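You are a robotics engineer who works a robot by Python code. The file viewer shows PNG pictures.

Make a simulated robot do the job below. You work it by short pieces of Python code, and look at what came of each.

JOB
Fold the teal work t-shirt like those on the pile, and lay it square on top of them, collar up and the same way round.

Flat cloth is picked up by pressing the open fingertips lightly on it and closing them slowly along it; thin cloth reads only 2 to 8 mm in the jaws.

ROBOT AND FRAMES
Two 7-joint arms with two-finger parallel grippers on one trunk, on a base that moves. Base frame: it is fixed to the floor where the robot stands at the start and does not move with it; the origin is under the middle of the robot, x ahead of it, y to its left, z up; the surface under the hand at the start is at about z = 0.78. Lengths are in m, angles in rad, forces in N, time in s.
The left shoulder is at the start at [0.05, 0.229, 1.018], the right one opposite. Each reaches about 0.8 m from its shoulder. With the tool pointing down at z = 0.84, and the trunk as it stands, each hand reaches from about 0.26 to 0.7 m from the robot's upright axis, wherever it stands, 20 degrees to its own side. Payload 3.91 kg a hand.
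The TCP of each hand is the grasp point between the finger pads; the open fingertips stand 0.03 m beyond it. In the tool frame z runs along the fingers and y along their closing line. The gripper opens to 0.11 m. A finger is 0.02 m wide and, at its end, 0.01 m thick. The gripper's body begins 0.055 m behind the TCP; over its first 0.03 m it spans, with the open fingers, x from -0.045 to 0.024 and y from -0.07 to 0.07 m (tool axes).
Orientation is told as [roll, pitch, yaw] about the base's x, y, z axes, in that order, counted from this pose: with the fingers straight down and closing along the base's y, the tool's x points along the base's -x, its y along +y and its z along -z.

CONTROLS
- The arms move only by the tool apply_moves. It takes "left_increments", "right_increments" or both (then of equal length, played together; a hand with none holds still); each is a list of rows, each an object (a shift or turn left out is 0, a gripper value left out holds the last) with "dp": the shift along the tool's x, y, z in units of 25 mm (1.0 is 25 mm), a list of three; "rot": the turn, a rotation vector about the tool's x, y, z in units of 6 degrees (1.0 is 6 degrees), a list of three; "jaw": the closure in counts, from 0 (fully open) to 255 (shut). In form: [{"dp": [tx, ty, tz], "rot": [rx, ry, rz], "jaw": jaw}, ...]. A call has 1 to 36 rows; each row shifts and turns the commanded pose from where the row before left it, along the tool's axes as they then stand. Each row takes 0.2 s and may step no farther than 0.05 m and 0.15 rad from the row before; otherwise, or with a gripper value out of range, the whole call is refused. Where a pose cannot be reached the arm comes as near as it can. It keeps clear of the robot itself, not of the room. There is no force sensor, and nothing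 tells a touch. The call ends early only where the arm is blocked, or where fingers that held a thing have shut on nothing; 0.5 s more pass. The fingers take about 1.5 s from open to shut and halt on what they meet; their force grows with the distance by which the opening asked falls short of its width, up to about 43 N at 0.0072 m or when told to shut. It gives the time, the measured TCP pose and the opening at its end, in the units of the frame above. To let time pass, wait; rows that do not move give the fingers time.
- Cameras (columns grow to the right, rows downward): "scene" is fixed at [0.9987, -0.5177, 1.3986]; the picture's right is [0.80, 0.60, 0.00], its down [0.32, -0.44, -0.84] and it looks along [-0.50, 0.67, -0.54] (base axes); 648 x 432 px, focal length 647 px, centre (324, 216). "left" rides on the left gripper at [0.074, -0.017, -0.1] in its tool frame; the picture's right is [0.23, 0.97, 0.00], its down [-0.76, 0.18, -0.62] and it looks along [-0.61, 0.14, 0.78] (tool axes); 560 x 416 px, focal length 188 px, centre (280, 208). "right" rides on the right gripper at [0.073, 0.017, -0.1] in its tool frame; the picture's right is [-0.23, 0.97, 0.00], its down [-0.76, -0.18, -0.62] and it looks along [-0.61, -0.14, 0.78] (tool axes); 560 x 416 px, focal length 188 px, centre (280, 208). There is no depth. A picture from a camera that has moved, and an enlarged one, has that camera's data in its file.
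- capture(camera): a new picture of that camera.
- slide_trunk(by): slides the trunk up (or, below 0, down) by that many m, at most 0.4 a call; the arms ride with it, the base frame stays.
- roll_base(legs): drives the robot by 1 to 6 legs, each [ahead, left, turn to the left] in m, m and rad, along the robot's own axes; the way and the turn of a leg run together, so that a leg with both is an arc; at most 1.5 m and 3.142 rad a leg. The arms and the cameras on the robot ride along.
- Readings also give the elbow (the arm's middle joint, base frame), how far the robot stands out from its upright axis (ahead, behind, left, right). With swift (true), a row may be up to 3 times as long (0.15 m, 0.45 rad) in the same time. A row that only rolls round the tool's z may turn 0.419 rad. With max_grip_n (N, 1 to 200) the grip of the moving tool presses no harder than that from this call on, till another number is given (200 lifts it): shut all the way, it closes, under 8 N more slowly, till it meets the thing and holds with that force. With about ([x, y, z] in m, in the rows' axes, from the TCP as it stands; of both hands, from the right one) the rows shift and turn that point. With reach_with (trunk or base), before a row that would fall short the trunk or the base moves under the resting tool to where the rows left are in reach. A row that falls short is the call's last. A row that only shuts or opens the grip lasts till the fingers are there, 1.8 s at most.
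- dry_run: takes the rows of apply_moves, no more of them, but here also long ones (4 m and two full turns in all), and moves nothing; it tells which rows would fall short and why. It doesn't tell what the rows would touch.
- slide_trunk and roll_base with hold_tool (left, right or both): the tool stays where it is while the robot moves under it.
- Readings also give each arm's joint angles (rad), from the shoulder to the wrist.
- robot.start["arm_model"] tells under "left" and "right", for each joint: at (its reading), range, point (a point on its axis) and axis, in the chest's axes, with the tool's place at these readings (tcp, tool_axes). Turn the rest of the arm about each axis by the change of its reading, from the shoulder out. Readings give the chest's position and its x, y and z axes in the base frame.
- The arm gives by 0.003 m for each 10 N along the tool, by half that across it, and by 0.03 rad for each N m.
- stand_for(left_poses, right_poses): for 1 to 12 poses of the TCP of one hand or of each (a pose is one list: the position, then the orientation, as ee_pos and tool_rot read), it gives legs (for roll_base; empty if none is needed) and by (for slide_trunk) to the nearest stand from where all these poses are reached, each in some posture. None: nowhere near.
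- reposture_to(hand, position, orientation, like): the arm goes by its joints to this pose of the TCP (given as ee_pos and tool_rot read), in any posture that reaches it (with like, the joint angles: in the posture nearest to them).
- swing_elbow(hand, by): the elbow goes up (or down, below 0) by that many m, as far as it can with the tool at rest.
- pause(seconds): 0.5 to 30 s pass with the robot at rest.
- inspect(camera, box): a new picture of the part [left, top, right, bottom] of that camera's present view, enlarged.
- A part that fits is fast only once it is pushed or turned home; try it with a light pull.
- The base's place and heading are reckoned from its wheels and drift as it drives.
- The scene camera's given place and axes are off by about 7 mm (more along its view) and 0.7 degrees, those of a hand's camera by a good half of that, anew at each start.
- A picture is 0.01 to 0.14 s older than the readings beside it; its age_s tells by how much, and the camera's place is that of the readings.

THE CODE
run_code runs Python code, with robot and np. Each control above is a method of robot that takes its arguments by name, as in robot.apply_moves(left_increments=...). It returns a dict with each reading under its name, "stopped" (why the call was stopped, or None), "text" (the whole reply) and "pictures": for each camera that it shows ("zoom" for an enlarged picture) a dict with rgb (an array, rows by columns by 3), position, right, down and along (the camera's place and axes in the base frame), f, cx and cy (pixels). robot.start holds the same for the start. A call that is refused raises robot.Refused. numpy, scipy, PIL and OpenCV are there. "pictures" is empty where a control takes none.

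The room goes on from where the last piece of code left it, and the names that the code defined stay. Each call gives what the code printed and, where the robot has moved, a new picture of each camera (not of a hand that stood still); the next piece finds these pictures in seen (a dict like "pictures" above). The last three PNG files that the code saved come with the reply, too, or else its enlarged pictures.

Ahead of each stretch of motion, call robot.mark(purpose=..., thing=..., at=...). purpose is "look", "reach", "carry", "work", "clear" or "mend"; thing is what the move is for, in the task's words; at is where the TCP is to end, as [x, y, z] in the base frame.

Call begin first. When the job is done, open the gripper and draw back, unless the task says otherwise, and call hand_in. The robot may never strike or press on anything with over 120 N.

Request:
begin()

```text
The code runs in /workdir/runs/start0.
time_s: 0.0
left_ee_pos: [0.3836, 0.1607, 1.1037]
left_tool_rot: [0.002, 0.0, -0.003]
left_gripper_width: 0.1101
left_joint angles: [2.583, 0.606, -2.012, 1.676, -0.766, 1.709, -2.206]
left_elbow: [0.1979, 0.3899, 1.239]
right_ee_pos: [0.5037, -0.2097, 1.1088]
right_tool_rot: [0.003, -0.009, -0.003]
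right_gripper_width: 0.1101
right_joint angles: [2.449, 0.442, -2.199, 1.161, -0.806, 1.74, -2.606]
right_elbow: [0.2431, -0.347, 1.2319]
trunk travel left (down, up): [-0.238, 0.265]
robot x, y, heading: [0.0032, -0.0025, 0.004]
stands out: [0.55, 0.3, 0.46, 0.42]
chest position: [-0.0001, -0.0001, 1.0184]
chest axes: [[1.0, 0.0, 0.0], [0.0, 1.0, 0.0], [0.0, 0.0, 1.0]]
at 0 s; pictures: scene, right, left
```

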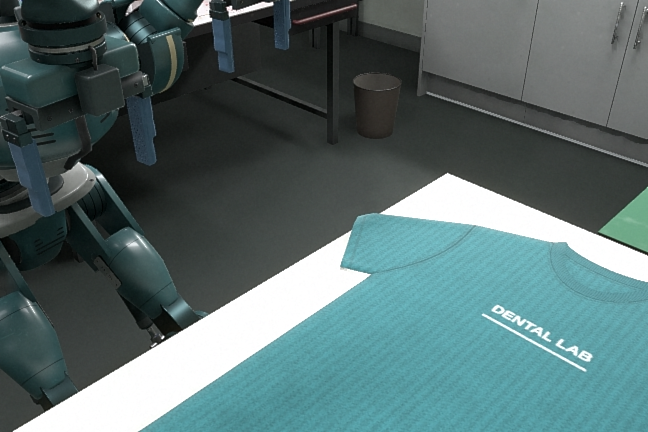

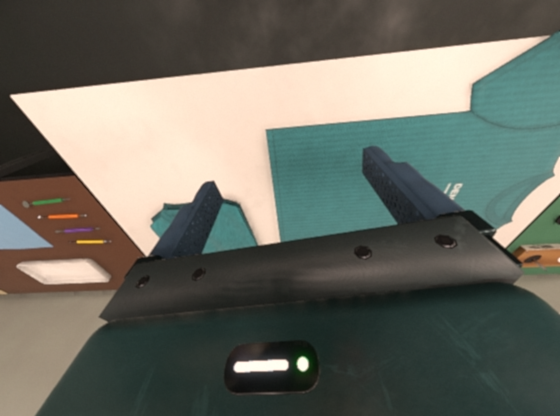

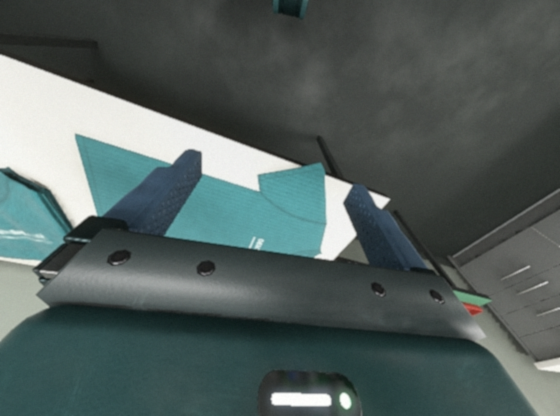

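```python
import numpy as np, cv2, json
from PIL import Image
S=robot.start
print(S.keys())
for k,v in S['pictures'].items():
    print(k,{a:(b if a!='rgb' else b.shape) for a,b in v.items()})
print(S['arm_model'])
def proj(p,P):
    P=np.asarray(P,float); d=P-np.array(p['position'])
    z=d@np.array(p['along']); 
    return np.stack([p['cx']+p['f']*(d@np.array(p['right']))/z, p['cy']+p['f']*(d@np.array(p['down']))/z],-1), z
def back(p,u,v,z=0.78):
    d=np.array(p['along'])+np.array(p['right'])*(u-p['cx'])/p['f']+np.array(p['down'])*(v-p['cy'])/p['f']
    o=np.array(p['position']); t=(z-o[2])/d[2]; return o+t*d
def top(p,z=0.78,xr=(0.2,1.4),yr=(-1.0,0.7),res=0.002,grid=True):
    xs=np.arange(xr[1],xr[0],-res); ys=np.arange(yr[1],yr[0],-res)
    X,Y=np.meshgrid(xs,ys,indexing='ij')
    uv,zz=proj(p,np.stack([X,Y,np.full_like(X,z)],-1))
    uv[zz<=0]=-10
    im=cv2.remap(np.ascontiguousarray(p['rgb']),uv[...,0].astype('f4')-0.5,uv[...,1].astype('f4')-0.5,cv2.INTER_CUBIC)
    if grid:
        for x in np.arange(np.ceil(xr[0]*10)/10,xr[1],0.1):
            r=int(round((xr[1]-x)/res)); ov=im.copy(); cv2.line(ov,(0,r),(im.shape[1],r),(255,0,0),1); im=cv2.addWeighted(ov,0.35,im,0.65,0); cv2.putText(im,'%.1f'%x,(2,r-2),0,0.4,(255,200,0),1)
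        for y in np.arange(np.ceil(yr[0]*10)/10,yr[1],0.1):
            c=int(round((yr[1]-y)/res)); ov=im.copy(); cv2.line(ov,(c,0),(c,im.shape[0]),(255,0,0),1); im=cv2.addWeighted(ov,0.35,im,0.65,0); cv2.putText(im,'%.1f'%y,(c+2,12),0,0.4,(255,200,0),1)
    return im
for k in ['scene','right','left']:
    Image.fromarray(top(S['pictures'][k])).save(f'top_{k}.png')
```

```text
dict_keys(['stopped', 'text', 'time_s', 'left_ee_pos', 'left_tool_rot', 'left_gripper_width', 'left_joint angles', 'left_elbow', 'right_ee_pos', 'right_tool_rot', 'right_gripper_width', 'right_joint angles', 'right_elbow', 'trunk travel left (down, up)', 'robot x, y, heading', 'stands out', 'chest position', 'chest axes', 'pictures', 'arm_model'])
scene {'position': array([ 0.9987, -0.5177,  1.3986]), 'right': array([0.8033, 0.5956, 0.    ]), 'down': array([ 0.3233, -0.4361, -0.8398]), 'along': array([-0.5002,  0.6746, -0.5429]), 'f': 646.9, 'cx': 324.0, 'cy': 216.0, 'age_s': 0.049, 'rgb': (432, 648, 3)}
right {'position': array([ 0.4297, -0.1923,  1.2082]), 'right': array([0.2319, 0.9727, 0.0061]), 'down': array([ 0.7556, -0.1842,  0.6286]), 'along': array([ 0.6127, -0.1412, -0.7776]), 'f': 187.6, 'cx': 280.0, 'cy': 208.0, 'age_s': 0.048, 'rgb': (416, 560, 3)}
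left {'position': array([0.3097, 0.1436, 1.2045]), 'right': array([-0.2213,  0.9752,  0.0032]), 'down': array([0.7622, 0.1709, 0.6243]), 'along': array([ 0.6083,  0.1406, -0.7811]), 'f': 187.6, 'cx': 280.0, 'cy': 208.0, 'age_s': 0.036, 'rgb': (416, 560, 3)}
{'left': {'at': [2.58274, 0.60476, -2.01167, 1.67639, -0.7655, 1.70815, -2.20645], 'range': [[-1.15192, 2.96706], [-0.40143, 2.56563], [-2.56563, 2.56563], [0.03491, 2.51327], [-2.86234, 2.86234], [-2.00713, 2.00713], [-3.00197, 3.00197]], 'point': [[0.05, 0.1646, 0.0], [0.05, 0.229, 0.0], [0.0906, 0.2819, 0.0649], [0.1979, 0.3904, 0.2204], [0.2641, 0.3234, 0.2477], [0.3834, 0.1602, 0.2753], [0.3834, 0.1603, 0.2203]], 'axis': [[0.0, -1.0, 0.0], [-0.8479, 0.0, 0.5302], [-0.4361, -0.5686, -0.6975], [0.6382, 0.351, -0.6852], [-0.5849, 0.7997, -0.1351], [0.807, 0.5906, 0.0019], [-0.0005, -0.0026, 1.0]], 'slides': [False, False, False, False, False, False, False], 'tcp': [0.3835, 0.1607, 0.0853], 'tool_axes': [[-1.0, 0.0038, -0.0005], [0.0038, 1.0, 0.0026], [0.0005, 0.0026, -1.0]]}, 'right': {'at': [2.44887, 0.44104, -2.19999, 1.16047, -0.80634, 1.7394, -2.60613], 'range': [[-1.15192, 2.96706], [-0.40143, 2.56563], [-2.56563, 2.56563], [0.03491, 2.51327], [-2.86234, 2.86234], [-2.00713, 2.00713], [-3.00197, 3.00197]], 'point': [[0.05, -0.1646, 0.0], [0.05, -0.229, 0.0], [0.1037, -0.2687, 0.0647], [0.2425, -0.3467, 0.2135], [0.3291, -0.3124, 0.2441], [0.502, -0.2103, 0.2801], [0.5025, -0.2102, 0.2251]], 'axis': [[0.0, -1.0, 0.0], [0.7695, 0.0, -0.6387], [0.5775, -0.4269, 0.6958], [-0.4617, 0.5321, 0.7097], [0.8477, 0.5002, 0.1765], [-0.508, 0.8614, -0.0011], [0.0081, 0.0035, -1.0]], 'slides': [False, False, False, False, False, False, False], 'tcp': [0.5036, -0.2097, 0.0901], 'tool_axes': [[-1.0, 0.0026, -0.0081], [0.0026,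 1.0, 0.0035], [0.0081, 0.0035, -1.0]]}}
at 0 s; pictures: top_scene.png, top_right.png, top_left.png
```

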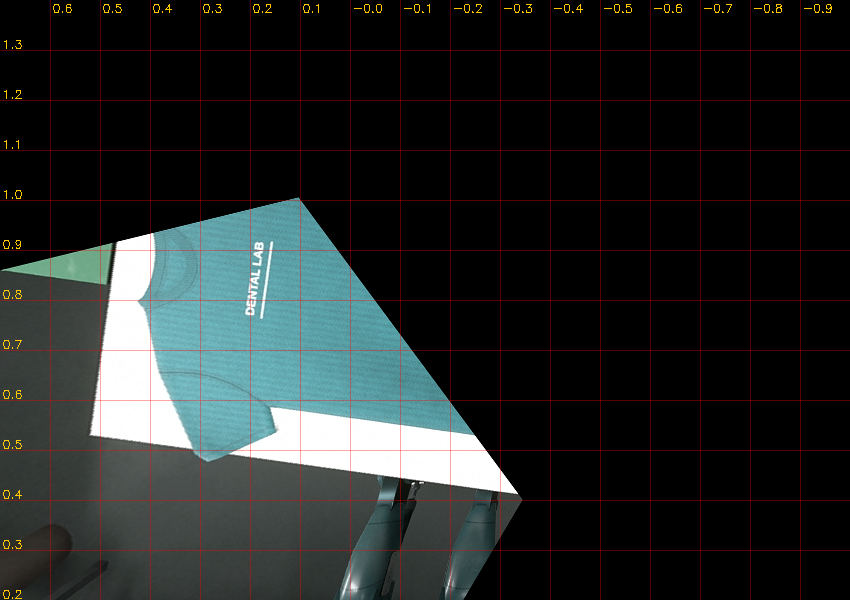

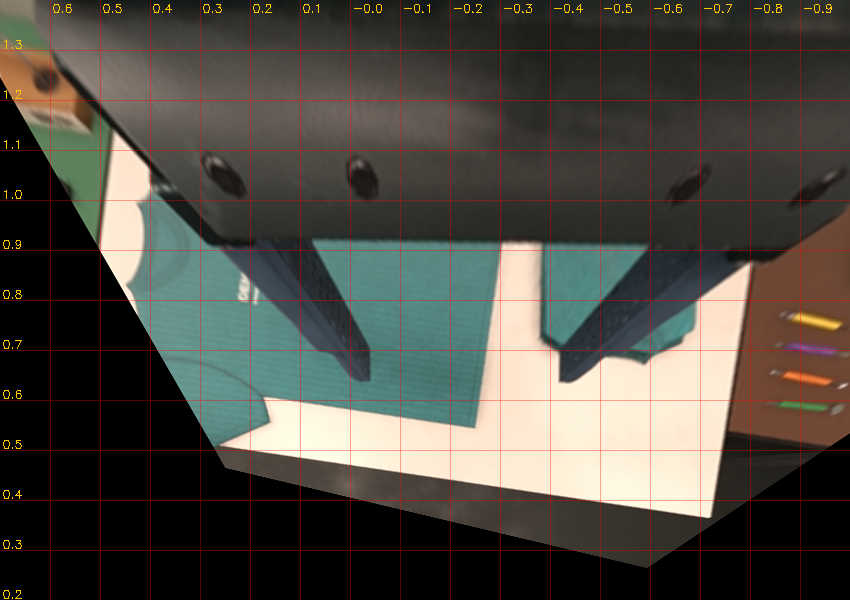

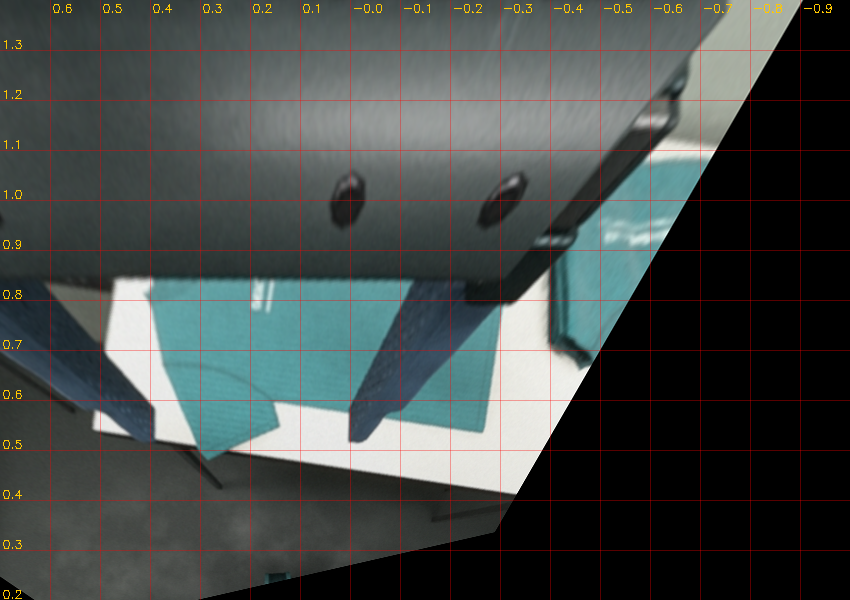

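```python
r1=robot.inspect(camera='left',box=[0,140,110,280])
r2=robot.inspect(camera='right',box=[130,170,290,280])
r3=robot.inspect(camera='scene',box=[324,160,648,432])
for i,r in enumerate([r1,r2,r3]):
    z=r['pictures']['zoom']; print({a:(b if a!='rgb' else b.shape) for a,b in z.items()})
```

```text
{'position': array([0.3097, 0.1436, 1.2045]), 'right': array([-0.2213,  0.9752,  0.0032]), 'down': array([0.7622, 0.1709, 0.6243]), 'along': array([ 0.6083,  0.1406, -0.7811]), 'f': 557.3, 'cx': 832.0, 'cy': 202.1, 'age_s': 0.036, 'rgb': (416, 560, 3)}
{'position': array([ 0.4297, -0.1923,  1.2082]), 'right': array([0.2319, 0.9727, 0.0061]), 'down': array([ 0.7556, -0.1842,  0.6286]), 'along': array([ 0.6127, -0.1412, -0.7776]), 'f': 656.4, 'cx': 525.0, 'cy': 148.5, 'age_s': 0.048, 'rgb': (416, 560, 3)}
{'position': array([ 0.9987, -0.5177,  1.3986]), 'right': array([0.8033, 0.5956, 0.    ]), 'down': array([ 0.3233, -0.4361, -0.8398]), 'along': array([-0.5002,  0.6746, -0.5429]), 'f': 1027.5, 'cx': 133.4, 'cy': 88.9, 'age_s': 0.049, 'rgb': (432, 648, 3)}
at 0 s; pictures: 002_zoom.png, 003_zoom.png, 004_zoom.png
```

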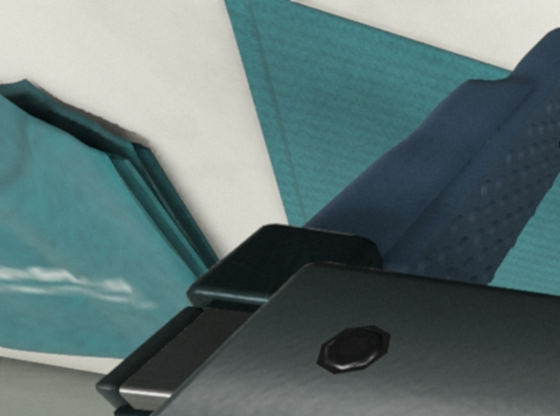

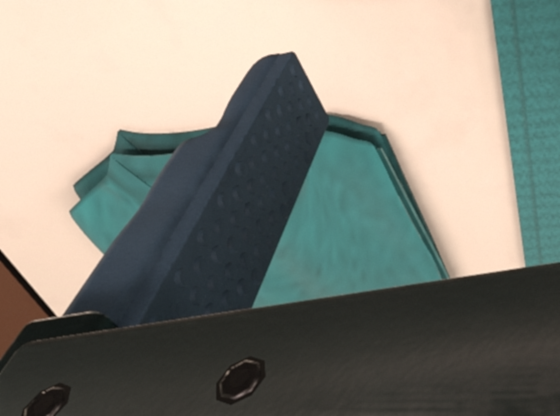

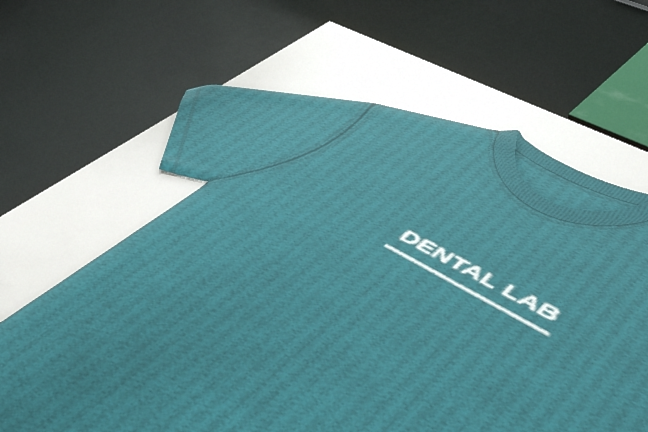

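```python
r1=robot.inspect(camera='scene',box=[530,225,648,310])
r2=robot.inspect(camera='scene',box=[320,200,440,285])
r3=robot.inspect(camera='scene',box=[0,130,330,432])
```

```text
at 0 s; pictures: 005_zoom.png, 006_zoom.png, 007_zoom.png
```

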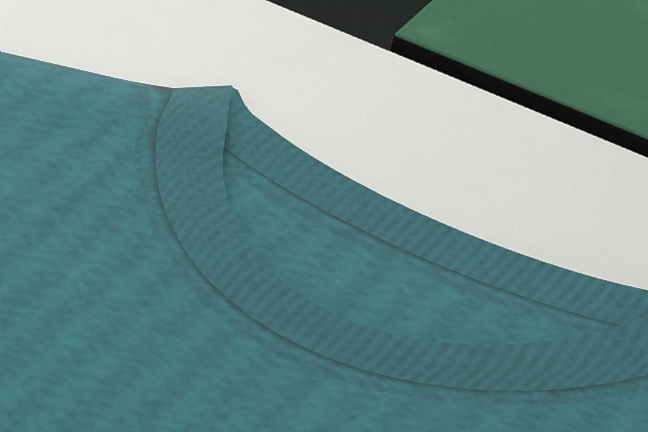

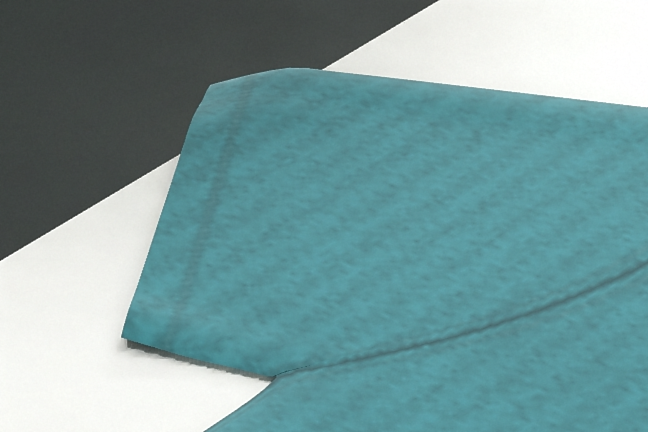

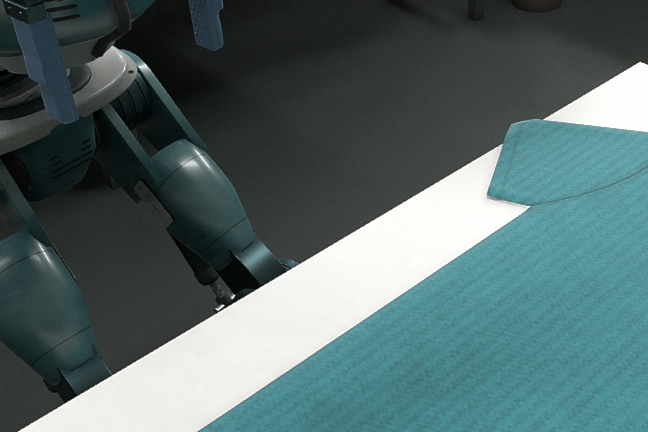

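```python
from scipy.spatial.transform import Rotation as Rot, Slerp
R0=np.diag([-1.,1,-1])
def RPY(r,p,y): return Rot.from_euler('xyz',[r,p,y]).as_matrix()@R0
def toRPY(R): return Rot.from_matrix(R@R0.T).as_euler('xyz')
last=dict(S)
def cur(h): return np.array(last[h+'_ee_pos'],float), RPY(*last[h+'_tool_rot'])
def rows_from(p0,Ra,poses,jaws=None):
    rows=[];p,R=p0,Ra
    for i,(q,Q) in enumerate(poses):
        row={'dp':[float(a) for a in R.T@(q-p)/0.025],'rot':[float(a) for a in Rot.from_matrix(R.T@Q).as_rotvec()/np.radians(6)]}
        if jaws is not None and jaws[i] is not None: row['jaw']=int(round(jaws[i]))
        rows.append(row);p,R=q,Q
    return rows
def seg(p,R,q,Q,n,ease=True):
    sl=Slerp([0,1],Rot.from_matrix([R,Q])); out=[]
    for i in range(1,n+1):
        t=i/n
        if ease: t=0.5*t+0.5*(0.5-0.5*np.cos(np.pi*t))
        out.append((p+(q-p)*t, sl(min(t,1)).as_matrix()))
    return out
def show(r,keys=('stopped','time_s','left_ee_pos','left_tool_rot','left_gripper_width','right_ee_pos','right_tool_rot','right_gripper_width','robot x, y, heading','chest position','stands out')):
    for k in keys:
        if k in r: print(k,':',r[k])
CAM={}
for h in ['left','right']:
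    p,R=cur(h); c=S['pictures'][h]
    CAM[h]=dict(o=R.T@(c['position']-p),r=R.T@c['right'],d=R.T@c['down'],a=R.T@c['along'])
def cam_at(h,p,R):
    c=CAM[h]; return dict(position=p+R@c['o'],right=R@c['r'],down=R@c['d'],along=R@c['a'],f=187.6,cx=280,cy=208)
pile=np.array([[0.68,-0.38,0.83],[0.68,-0.65,0.83],[1.02,-0.38,0.83],[1.02,-0.66,0.83]])
shirt=np.array([[1.03,-0.33,0.78],[1.28,0.2,0.78],[0.97,0.41,0.78],[0.54,-0.26,0.78]])
for h,pos,rp in [('right',[0.54,-0.30,1.12],(0,-0.6,-0.15)),('left',[0.48,0.2,1.12],(0,-0.7,-0.3))]:
    c=cam_at(h,np.array(pos),RPY(*rp)); print(h,c['position']); print(proj(c,pile)[0].round()); print(proj(c,shirt)[0].round())
for x in [0.7,0.8,0.9,1.0,1.1]:
    print(x, robot.stand_for(left_poses=[[x,0.33,0.81,0,0,0]],right_poses=[[x,-0.33,0.81,0,0,0]])['text'])
```

```text
right [ 0.42707697 -0.26525683  1.16123617]
[[246.  92.]
 [144. 137.]
 [293. 169.]
 [226. 188.]]
[[305. 154.]
 [445. 146.]
 [620.  41.]
 [274. -80.]]
left [0.35892303 0.21953312 1.14954801]
[[ 78.  85.]
 [ -4.  84.]
 [171. 154.]
 [115. 150.]]
[[186. 145.]
 [309. 178.]
 [373. 149.]
 [ 51.  -7.]]
0.7 legs: [[0.225, 0.0, 0.0]]
by: 0.0
0.8 legs: [[0.3, 0.0, 0.0]]
by: 0.0
0.9 legs: [[0.3, 0.0, 0.0]]
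by: 0.0
1.0 legs: None
by: None
1.1 legs: None
by: None
at 0 s; pictures: scene
```

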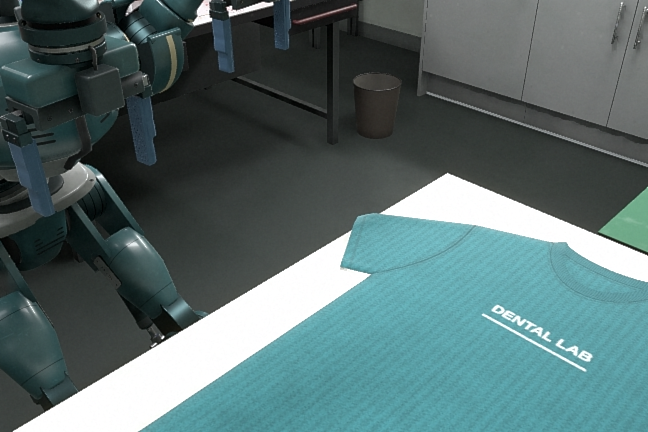

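```python
def go(L=None,R=None,jl=None,jr=None,dry=False,**kw):
    global last
    a={}
    if L is not None: a['left_increments']=rows_from(*cur('left'),L,jl)
    if R is not None: a['right_increments']=rows_from(*cur('right'),R,jr)
    if dry: return robot.dry_run(**a)
    r=robot.apply_moves(**a,**kw); last.update({k:v for k,v in r.items() if k!='pictures'}); return r
L=seg(*cur('left'),np.array([0.50,0.22,1.13]),RPY(0,-0.8,-0.3),8)
Rr=seg(*cur('right'),np.array([0.56,-0.32,1.12]),RPY(0,-0.7,-0.2),8)
print(go(L,Rr,dry=True)['text'])
robot.mark(purpose='look',thing='the pile and the far side of the teal t-shirt',at=[0.56,-0.32,1.12])
r=go(L,Rr); show(r)
look1=r
```

```text
every row is in reach
stopped : None
time_s : 2.2
left_ee_pos : [0.5, 0.2204, 1.13]
left_tool_rot : [0.0, -0.803, -0.302]
left_gripper_width : 0.1101
right_ee_pos : [0.56, -0.3192, 1.1202]
right_tool_rot : [0.003, -0.703, -0.201]
right_gripper_width : 0.1101
robot x, y, heading : [0.0032, -0.0025, 0.004]
chest position : [-0.0002, 0.0001, 1.0186]
stands out : [0.6, 0.3, 0.54, 0.52]
at 2 s; pictures: scene, right, left
```

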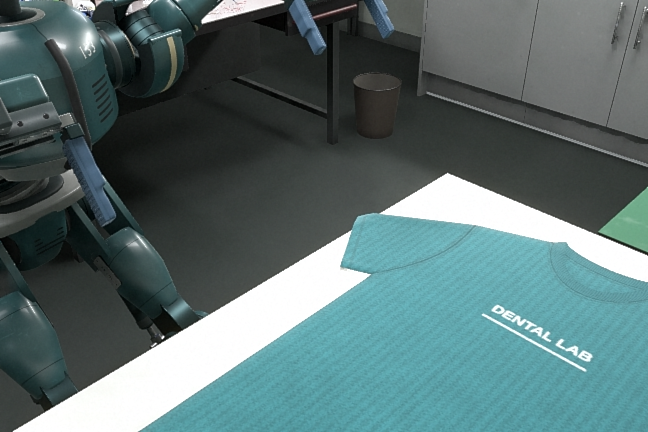

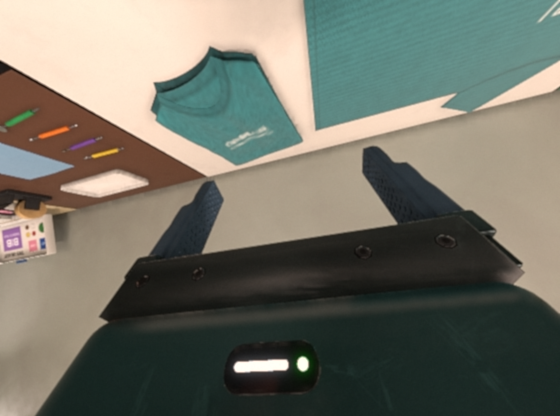

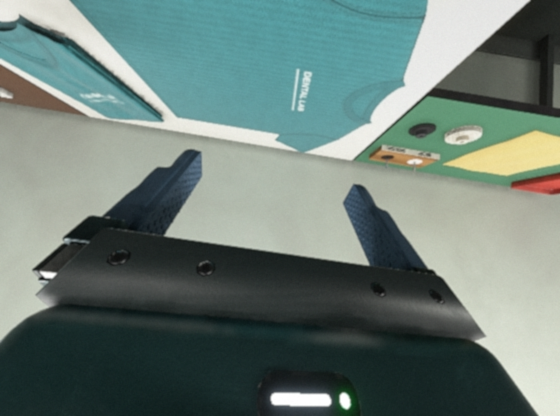

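```python
zR=robot.inspect(camera='right',box=[140,35,320,175])['pictures']['zoom']
zL=robot.inspect(camera='left',box=[0,5,180,135])['pictures']['zoom']
zL2=robot.inspect(camera='left',box=[160,0,440,190])['pictures']['zoom']
P1={k:dict(v) for k,v in seen.items()}
Image.fromarray(cv2.resize(zR['rgb'],None,fx=2,fy=2,interpolation=cv2.INTER_CUBIC)).save('a.png')
Image.fromarray(cv2.resize(zL['rgb'],None,fx=2,fy=2,interpolation=cv2.INTER_CUBIC)).save('b.png')
a=top(P1['right'],xr=(0.4,1.4)); b=top(P1['left'],xr=(0.4,1.4))
Image.fromarray(np.vstack([a,b])).save('c.png')
```

```text
at 2 s; pictures: a.png, b.png, c.png
```

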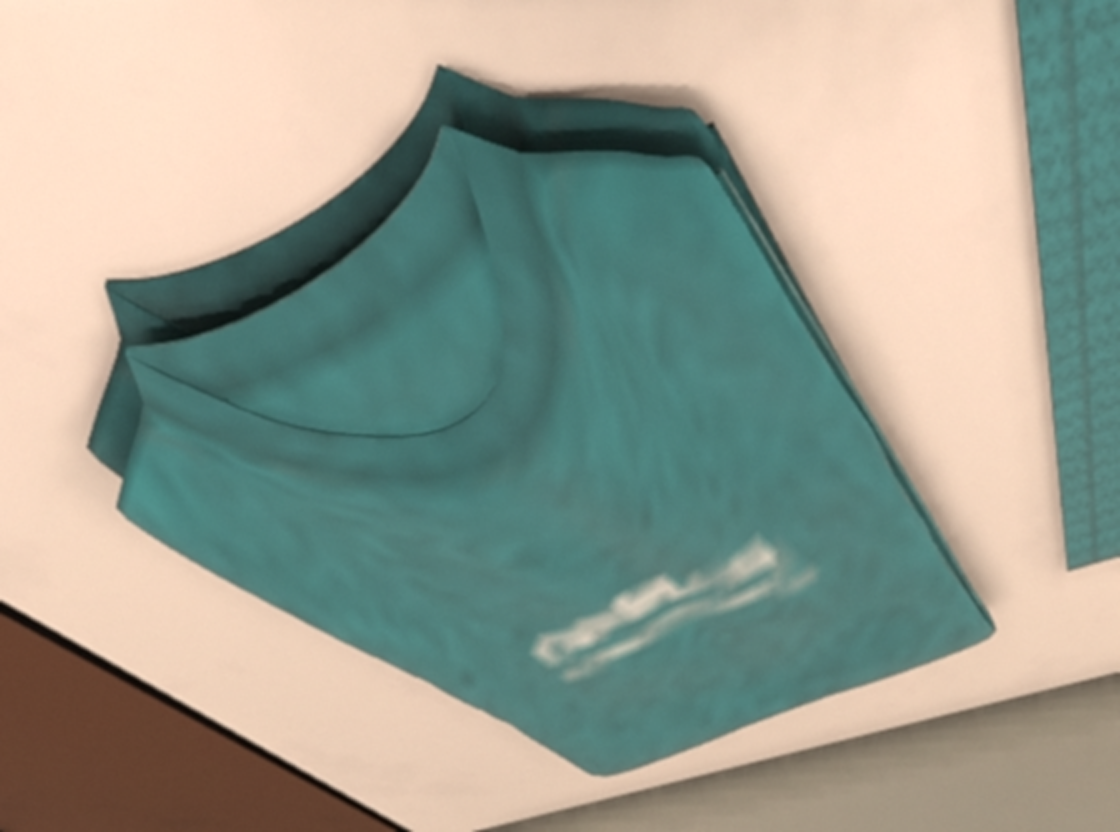

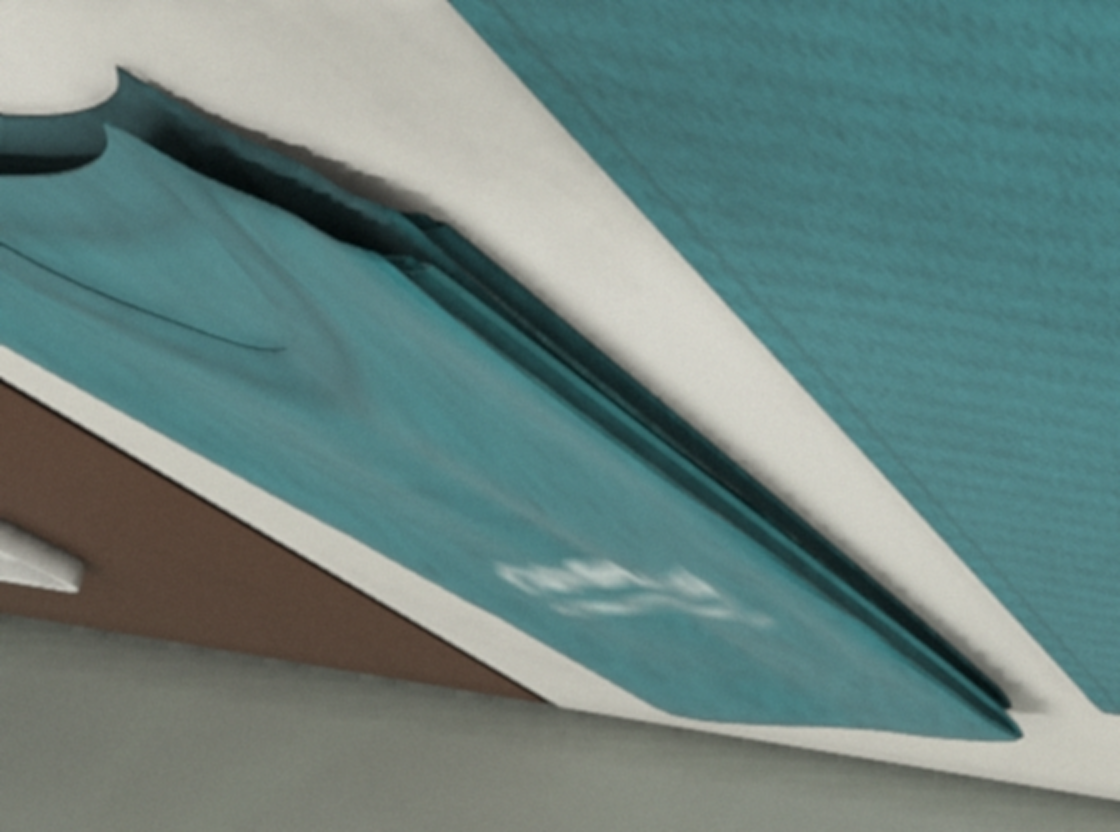

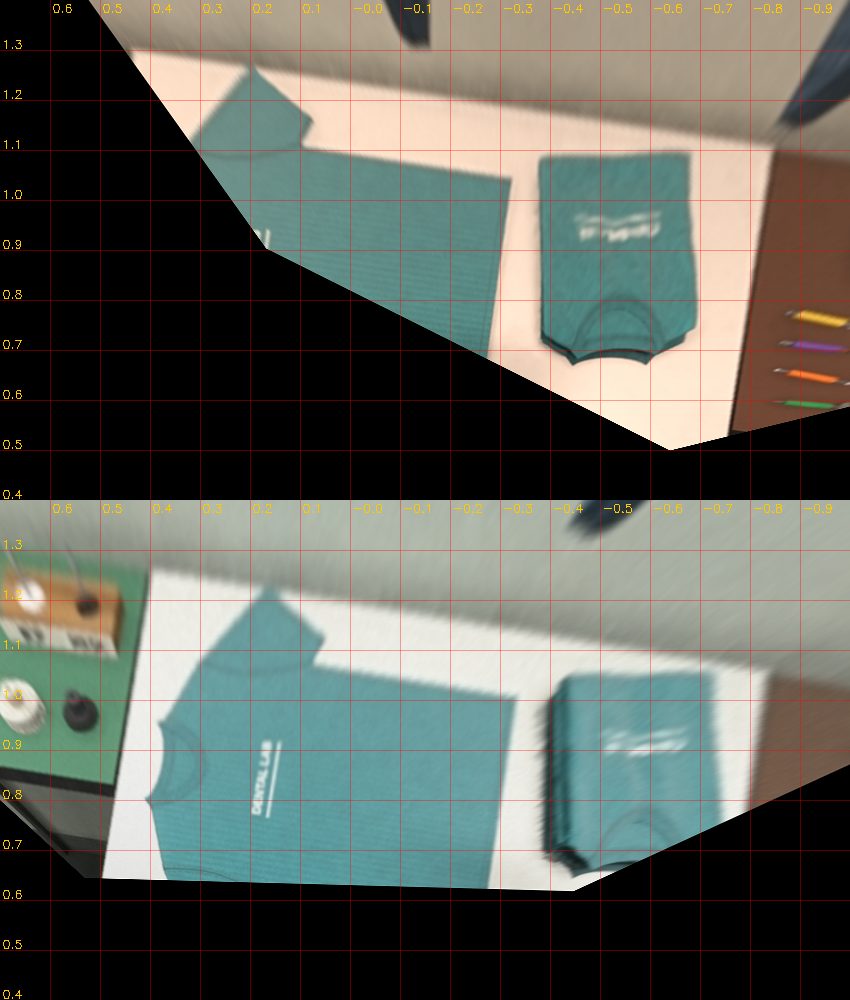

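```python
P0=S['pictures']
def crops(items,half=14,sc=8,cols=5):
    tiles=[]
    for name,p,(u,v) in items:
        u0,v0=int(round(u))-half,int(round(v))-half
        im=cv2.copyMakeBorder(np.ascontiguousarray(p['rgb']),50,50,50,50,cv2.BORDER_CONSTANT)[v0+50:v0+50+2*half,u0+50:u0+50+2*half]
        im=cv2.resize(im,None,fx=sc,fy=sc,interpolation=cv2.INTER_CUBIC)
        c=(int((u-u0)*sc),int((v-v0)*sc)); cv2.drawMarker(im,c,(255,0,0),cv2.MARKER_CROSS,10,1)
        cv2.putText(im,name,(2,12),0,0.45,(255,255,0),1); cv2.rectangle(im,(0,0),(im.shape[1]-1,im.shape[0]-1),(0,0,0),1); tiles.append(im)
    while len(tiles)%cols: tiles.append(np.zeros_like(tiles[0]))
    return np.vstack([np.hstack(tiles[i:i+cols]) for i in range(0,len(tiles),cols)])
V={'s':P0['scene'],'r0':P0['right'],'l0':P0['left'],'r1':P1['right'],'l1':P1['left'],'zR':zR,'zL':zL,'zL2':zL2}
obs=[('HN','r0',(266,129)),('HN','l0',(75,133)),('AN','s',(371,274)),('AN','r0',(471,111)),('AN','l0',(260,191)),
('SN','s',(341,267)),('SN','r0',(472,84)),('SN','l0',(258,175)),('NN','s',(566,242)),('NN','r0',(556,175)),('NN','l0',(325,255)),('NN','l1',(405,85)),
('U1','s',(483,314)),('U1','l1',(298,69)),('U2','s',(586,370)),('U2','l1',(292,111)),('U2','r1',(540,22)),('U1','r0',(452,183)),('U1','l0',(252,237)),
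('HF','r1',(315,130)),('HF','l1',(177,117)),('AF','r1',(457,94)),('AF','l1',(280,133)),('SF','r1',(441,107)),('SF','l1',(276,141)),('TF','r1',(470,112)),('TF','l1',(303,152)),
('TNL','s',(448,173)),('TNL','l0',(390,199)),('TNR','r0',(10,95))]
Image.fromarray(crops([(a+' '+b,V[b],c) for a,b,c in obs])).save('a.png')
Image.fromarray(cv2.resize(zL2['rgb'],None,fx=2,fy=2,interpolation=cv2.INTER_CUBIC)).save('b.png')
```

```text
at 2 s; pictures: a.png, b.png
```

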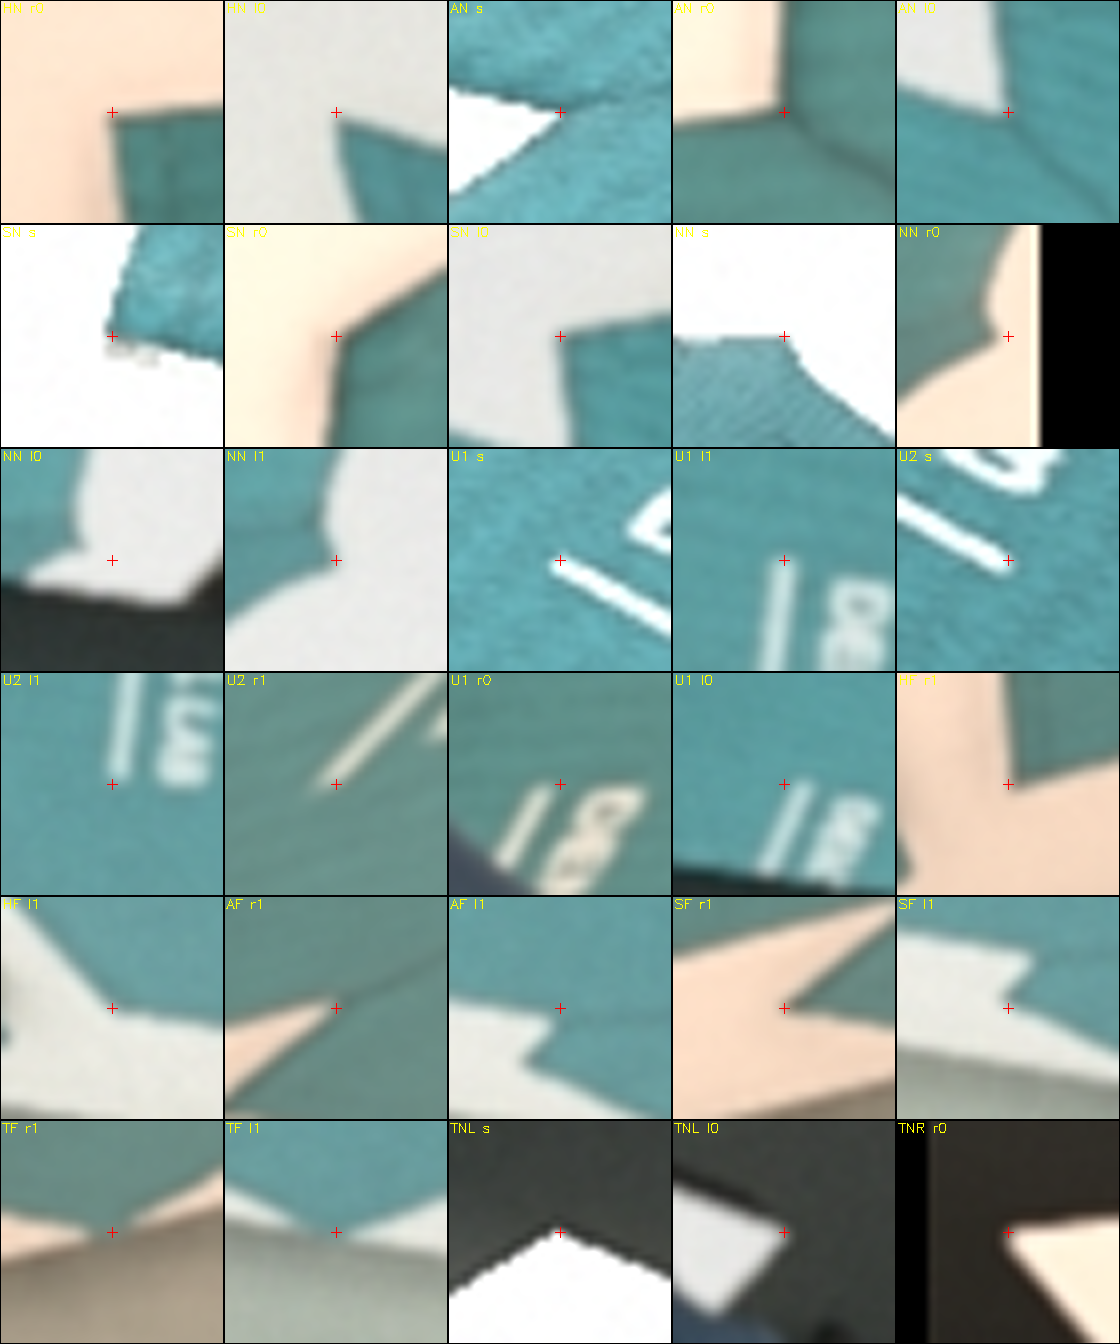

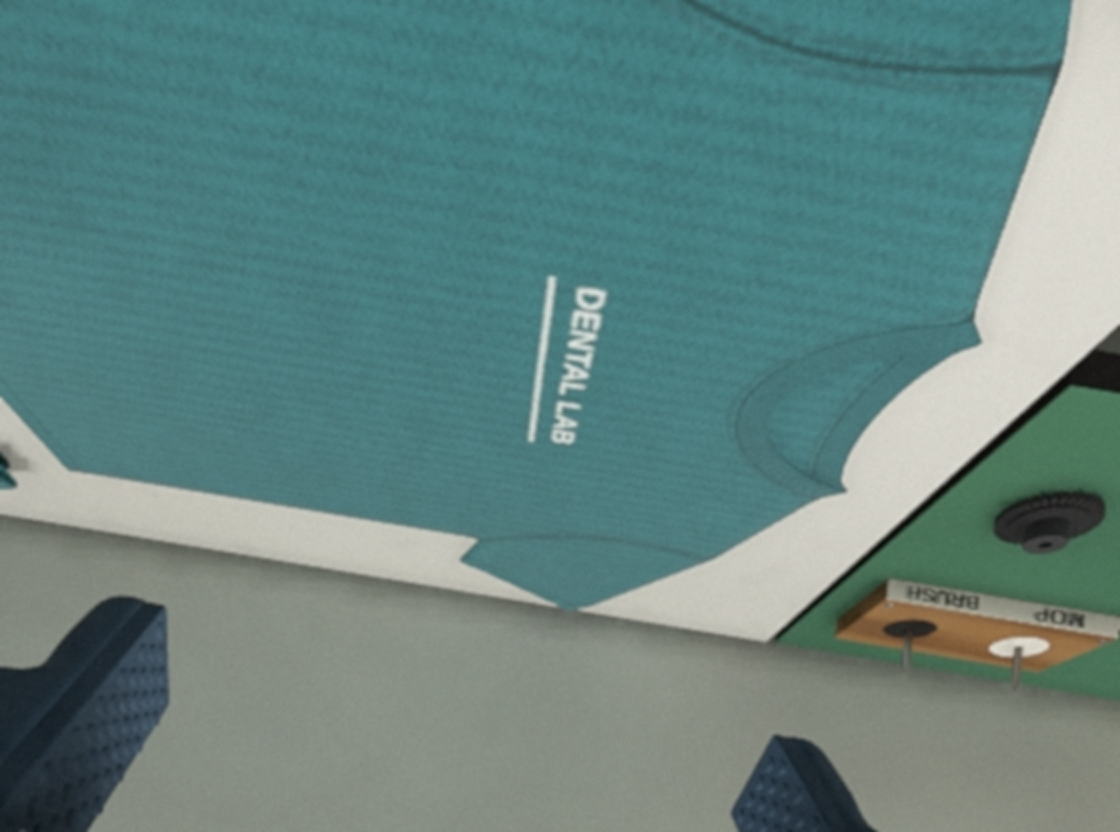

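```python
from scipy.optimize import least_squares
obs=[('HN','r0',(265.7,129.7)),('HN','l0',(75.1,133.6)),('AN','s',(371.3,274)),('AN','r0',(470.8,111)),('AN','l0',(259.8,191.6)),
('SN','s',(340.2,266.3)),('SN','r0',(472.3,84)),('SN','l0',(257.6,175)),('NN','s',(566.3,242)),('NN','r0',(555,175.6)),('NN','l0',(322.3,253.6)),('NN','zL2',(982/2,343/2)),
('U1','s',(482.3,314.2)),('U1','zL2',(552/2,276/2)),('U2','s',(586.2,371.2)),('U2','zL2',(531/2,442/2)),('U2','r1',(537.5,22.5)),('U1','r0',(450,183.2)),('U1','l0',(254.5,236.8)),
('HF','r1',(315.7,131.2)),('HF','zL2',(68/2,470/2)),('AF','r1',(457,92.5)),('AF','zL2',(477/2,539/2)),('SF','r1',(440.6,107)),('SF','zL2',(460/2,560/2)),
('TNL','s',(447.5,172.7)),('TNL','l0',(390.8,199)),('TNR','r0',(9.3,95)),('NF','zL2',(848/2,491/2)),('TFL','zL2',(770/2,642/2)),('TF','zL2',(570/2,611/2)),('TF','r1',(469.5,113.3)),
('SHN','zL2',(1058/2,68/2)),('SHN','s',(476,225.5)),('SHF','zL2',(714/2,557/2)),
('pN1','zR',(443/2,127/2)),('pN1','zL',(106/2,123/2)),('pB1','zR',(440/2,65/2)),('pB1','zL',(118/2,66/2)),('pF1','zR',(994/2,630/2)),('pF1','zL',(1022/2,737/2)),('pF2','zR',(600/2,776/2)),('pF2','zL',(668/2,716/2)),
('TFR','zR',(430/2,843/2)),('TFR','zL',(556/2,706/2))]
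camof={'s':'scene','r0':'right','r1':'right','zR':'right','l0':'left','l1':'left','zL':'left','zL2':'left'}
free={'SN','pN1','pB1','pF1','pF2'}
names=sorted({o[0] for o in obs})
def corr(p,e):
    B=np.stack([p['right'],p['down'],p['along']],1); B2=B@Rot.from_rotvec(e[:3]).as_matrix()
    q=dict(p); q['position']=np.array(p['position'])+B@e[3:6]; q['right'],q['down'],q['along']=B2.T; return q
def unpack(x):
    E={k:x[6*i:6*i+6] for i,k in enumerate(['scene','right','left'])}; zt=x[18]
    pts={n:x[19+3*i:22+3*i] for i,n in enumerate(names)}; return E,zt,pts
def res(x):
    E,zt,pts=unpack(x); r=[]
    for n,v,uv in obs:
        p=corr(V[v],E[camof[v]]); s=0.5*V[v]['f']/187.6 if v[0]!='s' else 0.8
        if n in('TF','pF2','TFR'): s*=3
        r+=list((proj(p,pts[n])[0]-uv)/s)
    for n in names:
        if n not in free: r.append((pts[n][2]-zt+(0.002 if n[0]=='T' and n!='TF' else 0))/0.001)
    r+=list(E['scene'][:3]/0.008)+list(E['scene'][3:]/np.array([.005,.005,.008]))
    for k in['right','left']: r+=list(E[k][:3]/0.006)+list(E[k][3:]/0.004)
    r.append((zt-0.782)/0.01)
    return np.array(r)
x0=np.zeros(19+3*len(names)); x0[18]=0.78
for i,n in enumerate(names):
    o=[a for a in obs if a[0]==n][0]; x0[19+3*i:22+3*i]=back(V[o[1]],*o[2])
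sol=least_squares(res,x0); E,zt,pts=unpack(sol.x)
print('cost',sol.cost,'zt',zt); 
cov=np.linalg.inv(sol.jac.T@sol.jac); print('sd zt',cov[18,18]**.5)
for k in E: print(k,E[k].round(4))
for n in names: print(n,pts[n].round(4))
rr=res(sol.x)[:2*len(obs)].reshape(-1,2)
print([(o[0],o[1],r.round(1).tolist()) for o,r in zip(obs,rr) if np.abs(r).max()>1.2])
```

```text
cost 23.13793239502802 zt 0.7827412086880544
sd zt 0.003465196608080492
scene [ 0.0009  0.0102  0.0121  0.0024  0.0035 -0.0062]
right [ 0.0081 -0.0163  0.0045  0.0014 -0.0042  0.0017]
left [-0.0084  0.0048  0.006   0.0022  0.002   0.0083]
AF [1.0924 0.0795 0.7823]
AN [0.6015 0.1613 0.7831]
HF [ 1.0225 -0.3272  0.7828]
HN [ 0.5374 -0.2494  0.7819]
NF [0.9699 0.3954 0.7827]
NN [0.8177 0.4194 0.7828]
SF [1.1411 0.0552 0.7828]
SHF [1.0913 0.3132 0.7827]
SHN [0.6752 0.3787 0.7825]
SN [0.5517 0.1478 0.784 ]
TF [1.249  0.1738 0.7828]
TFL [1.2897 0.4109 0.7807]
TFR [ 1.0743 -0.8292  0.7807]
TNL [0.5502 0.5216 0.7807]
TNR [ 0.3511 -0.7197  0.7807]
U1 [0.779  0.1716 0.7833]
U2 [0.9326 0.147  0.783 ]
pB1 [ 0.6597 -0.4408  0.7793]
pF1 [ 1.0149 -0.3729  0.8069]
pF2 [ 1.0089 -0.6345  0.8142]
pN1 [ 0.6618 -0.4431  0.7989]
[('HN', 'r0', [2.0, 0.9]), ('HN', 'l0', [-1.3, -0.9])]
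at 2 s; pictures: none, as the robot has not moved
```

```python
def C(p,k): return corr(p,E[k])
sc=C(P1['scene'],'scene')
im=cv2.resize(np.ascontiguousarray(P1['scene']['rgb'][:, :330]),None,fx=2.5,fy=2.5,interpolation=cv2.INTER_CUBIC)
im=(255*(im/255.)**0.6).astype('u1')
for z in np.arange(0.2,1.11,0.1):
    for x in [0,0.1,0.2]:
        uv=proj(sc,[x,0,z])[0]*2.5; cv2.circle(im,tuple(int(a) for a in uv),3,(255,0,0) if x==0 else (255,255,0) if x==0.1 else (0,255,0),-1)
        if x==0.2: cv2.putText(im,'%.1f'%z,tuple(int(a) for a in uv),0,0.45,(255,255,255),1)
Image.fromarray(im).save('a.png')
g=lambda a,k=0.45:(255*(a/255.)**k).astype('u1')
Image.fromarray(cv2.resize(g(P0['left']['rgb'][:260]),None,fx=2,fy=2,interpolation=cv2.INTER_CUBIC)).save('b.png')
Image.fromarray(cv2.resize(g(P0['right']['rgb'][:260]),None,fx=2,fy=2,interpolation=cv2.INTER_CUBIC)).save('c.png')
l0=C(P0['left'],'left')
for z in [0,0.05,0.1,0.2,0.4]: print(z,back(l0,290,16,z).round(3), back(l0,322,137,z).round(3), back(l0,97,42,z).round(3))
```

```text
0 [0.169 0.173 0.   ] [0.645 0.506 0.   ] [ 0.456 -0.7    0.   ]
0.05 [0.175 0.172 0.05 ] [0.631 0.491 0.05 ] [ 0.45  -0.665  0.05 ]
0.1 [0.181 0.171 0.1  ] [0.617 0.476 0.1  ] [ 0.444 -0.63   0.1  ]
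0.2 [0.193 0.169 0.2  ] [0.59  0.446 0.2  ] [ 0.432 -0.559  0.2  ]
0.4 [0.218 0.165 0.4  ] [0.535 0.387 0.4  ] [ 0.409 -0.418  0.4  ]
at 2 s; pictures: a.png, b.png, c.png
```

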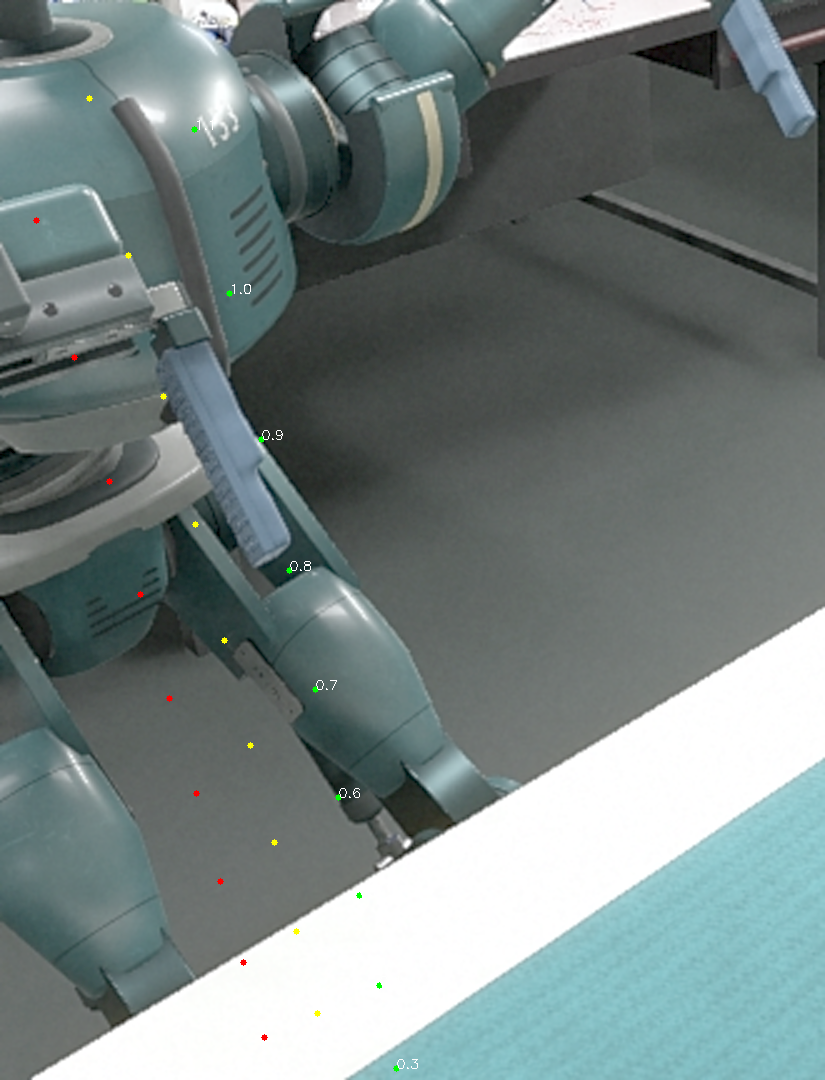

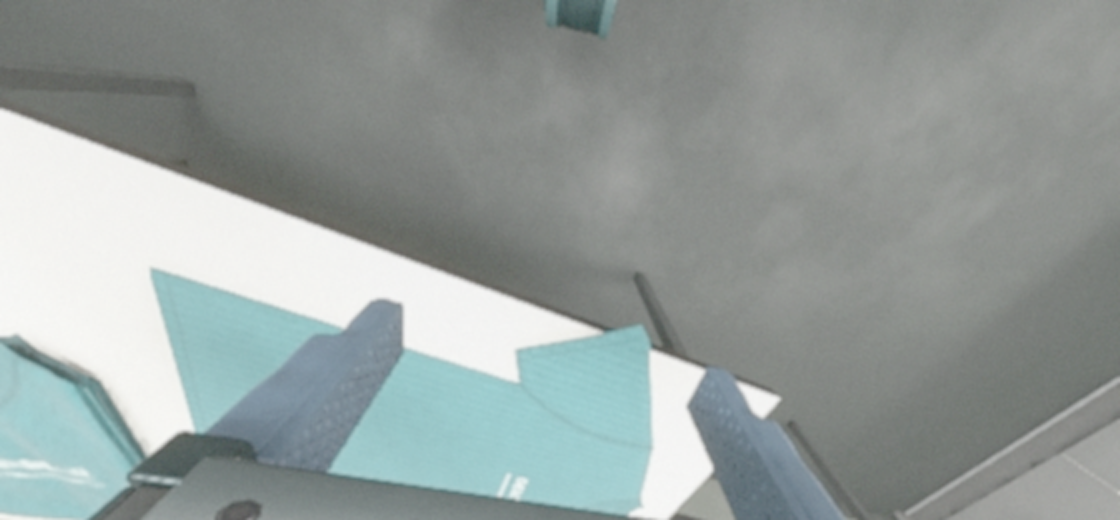

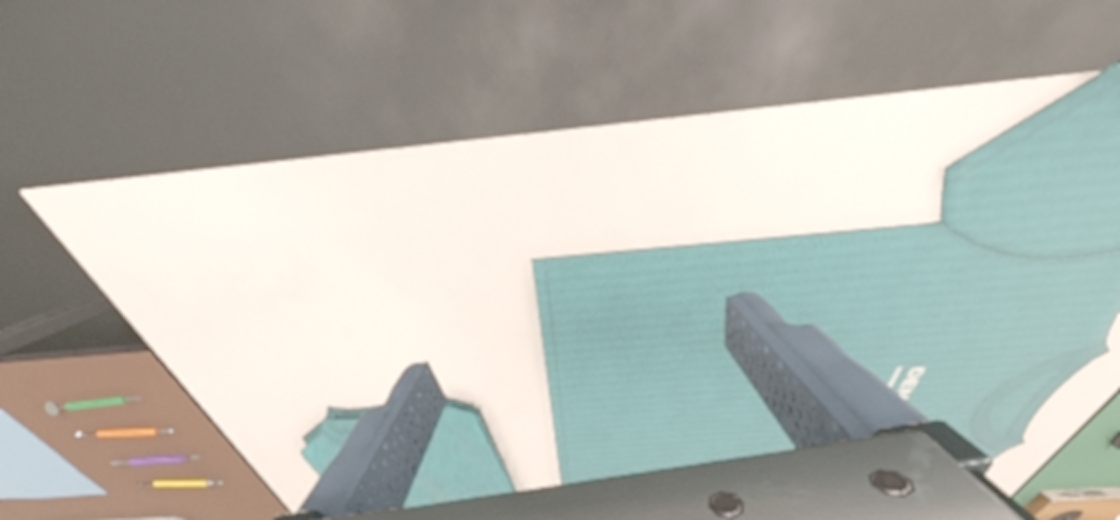

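```python
def top2(p,z,xr,yr,res,step=0.05):
    im=top(p,z,xr,yr,res,grid=False)
    for x in np.arange(np.ceil(xr[0]/step)*step,xr[1],step):
        r=int(round((xr[1]-x)/res)); ov=im.copy(); cv2.line(ov,(0,r),(im.shape[1],r),(255,0,0),1); im=cv2.addWeighted(ov,0.35,im,0.65,0); cv2.putText(im,'%.2f'%x,(2,r-2),0,0.4,(255,0,0),1)
    for y in np.arange(np.ceil(yr[0]/step)*step,yr[1],step):
        c=int(round((yr[1]-y)/res)); ov=im.copy(); cv2.line(ov,(c,0),(c,im.shape[0]),(255,0,0),1); im=cv2.addWeighted(ov,0.35,im,0.65,0); cv2.putText(im,'%.2f'%y,(c+2,12),0,0.4,(255,0,0),1)
    return im
a=top2(C(zR,'right'),0.806,(0.6,1.1),(-0.72,-0.3),0.0007); b=top2(C(zL,'left'),0.806,(0.6,1.1),(-0.72,-0.3),0.0007)
Image.fromarray(np.hstack([a,b])).save('a.png')
th=np.arctan2(*(pts['TNL']-pts['TNR'])[:2]); Wv=np.array([np.cos(th),-np.sin(th),0]); Uv=np.array([np.sin(th),np.cos(th),0]); w0=pts['TNL']@Wv
def T(w,u,z): return (w0+w)*Wv+u*Uv+np.array([0,0,z])
def iT(P): P=np.asarray(P); return np.array([P@Wv-w0,P@Uv,P[2]])
print(np.degrees(th),w0)
for n in names: print(n,iT(pts[n]).round(3))
for w in [0.40,0.44,0.46,0.48,0.50,0.52,0.54]:
    r=robot.stand_for(left_poses=[list(T(w,0.48,0.81))+[0,0,np.pi/2-th]],right_poses=[list(T(w,-0.13,0.81))+[0,0,-np.pi/2-th]])
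    print(w,r['text'].replace('\n',' '), None if not r.get('legs') else iT([r['legs'][0][0],r['legs'][0][1],0]).round(3))
```

```text
9.11087466248764 0.4606279944822395
AF [0.605 0.251 0.782]
AN [0.108 0.255 0.783]
HF [ 0.601 -0.161  0.783]
HN [ 0.11  -0.161  0.782]
NF [0.434 0.544 0.783]
NN [0.28  0.544 0.783]
SF [0.657 0.235 0.783]
SHF [0.567 0.482 0.783]
SHN [0.146 0.481 0.783]
SN [0.061 0.233 0.784]
TF [0.745 0.369 0.783]
TFL [0.748 0.61  0.781]
TFR [ 0.731 -0.649  0.781]
TNL [0.    0.602 0.781]
TNR [ 0.    -0.655  0.781]
U1 [0.281 0.293 0.783]
U2 [0.437 0.293 0.783]
pB1 [ 0.261 -0.331  0.779]
pF1 [ 0.6   -0.207  0.807]
pF2 [ 0.636 -0.467  0.814]
pN1 [ 0.263 -0.333  0.799]
0.4 legs: [[0.3, 0.075, 0.0]] by: 0.0 [-0.176  0.122  0.   ]
0.44 legs: None by: None None
0.46 legs: None by: None None
0.48 legs: None by: None None
0.5 legs: None by: None None
0.52 legs: None by: None None
0.54 legs: None by: None None
at 2 s; pictures: scene, a.png
```

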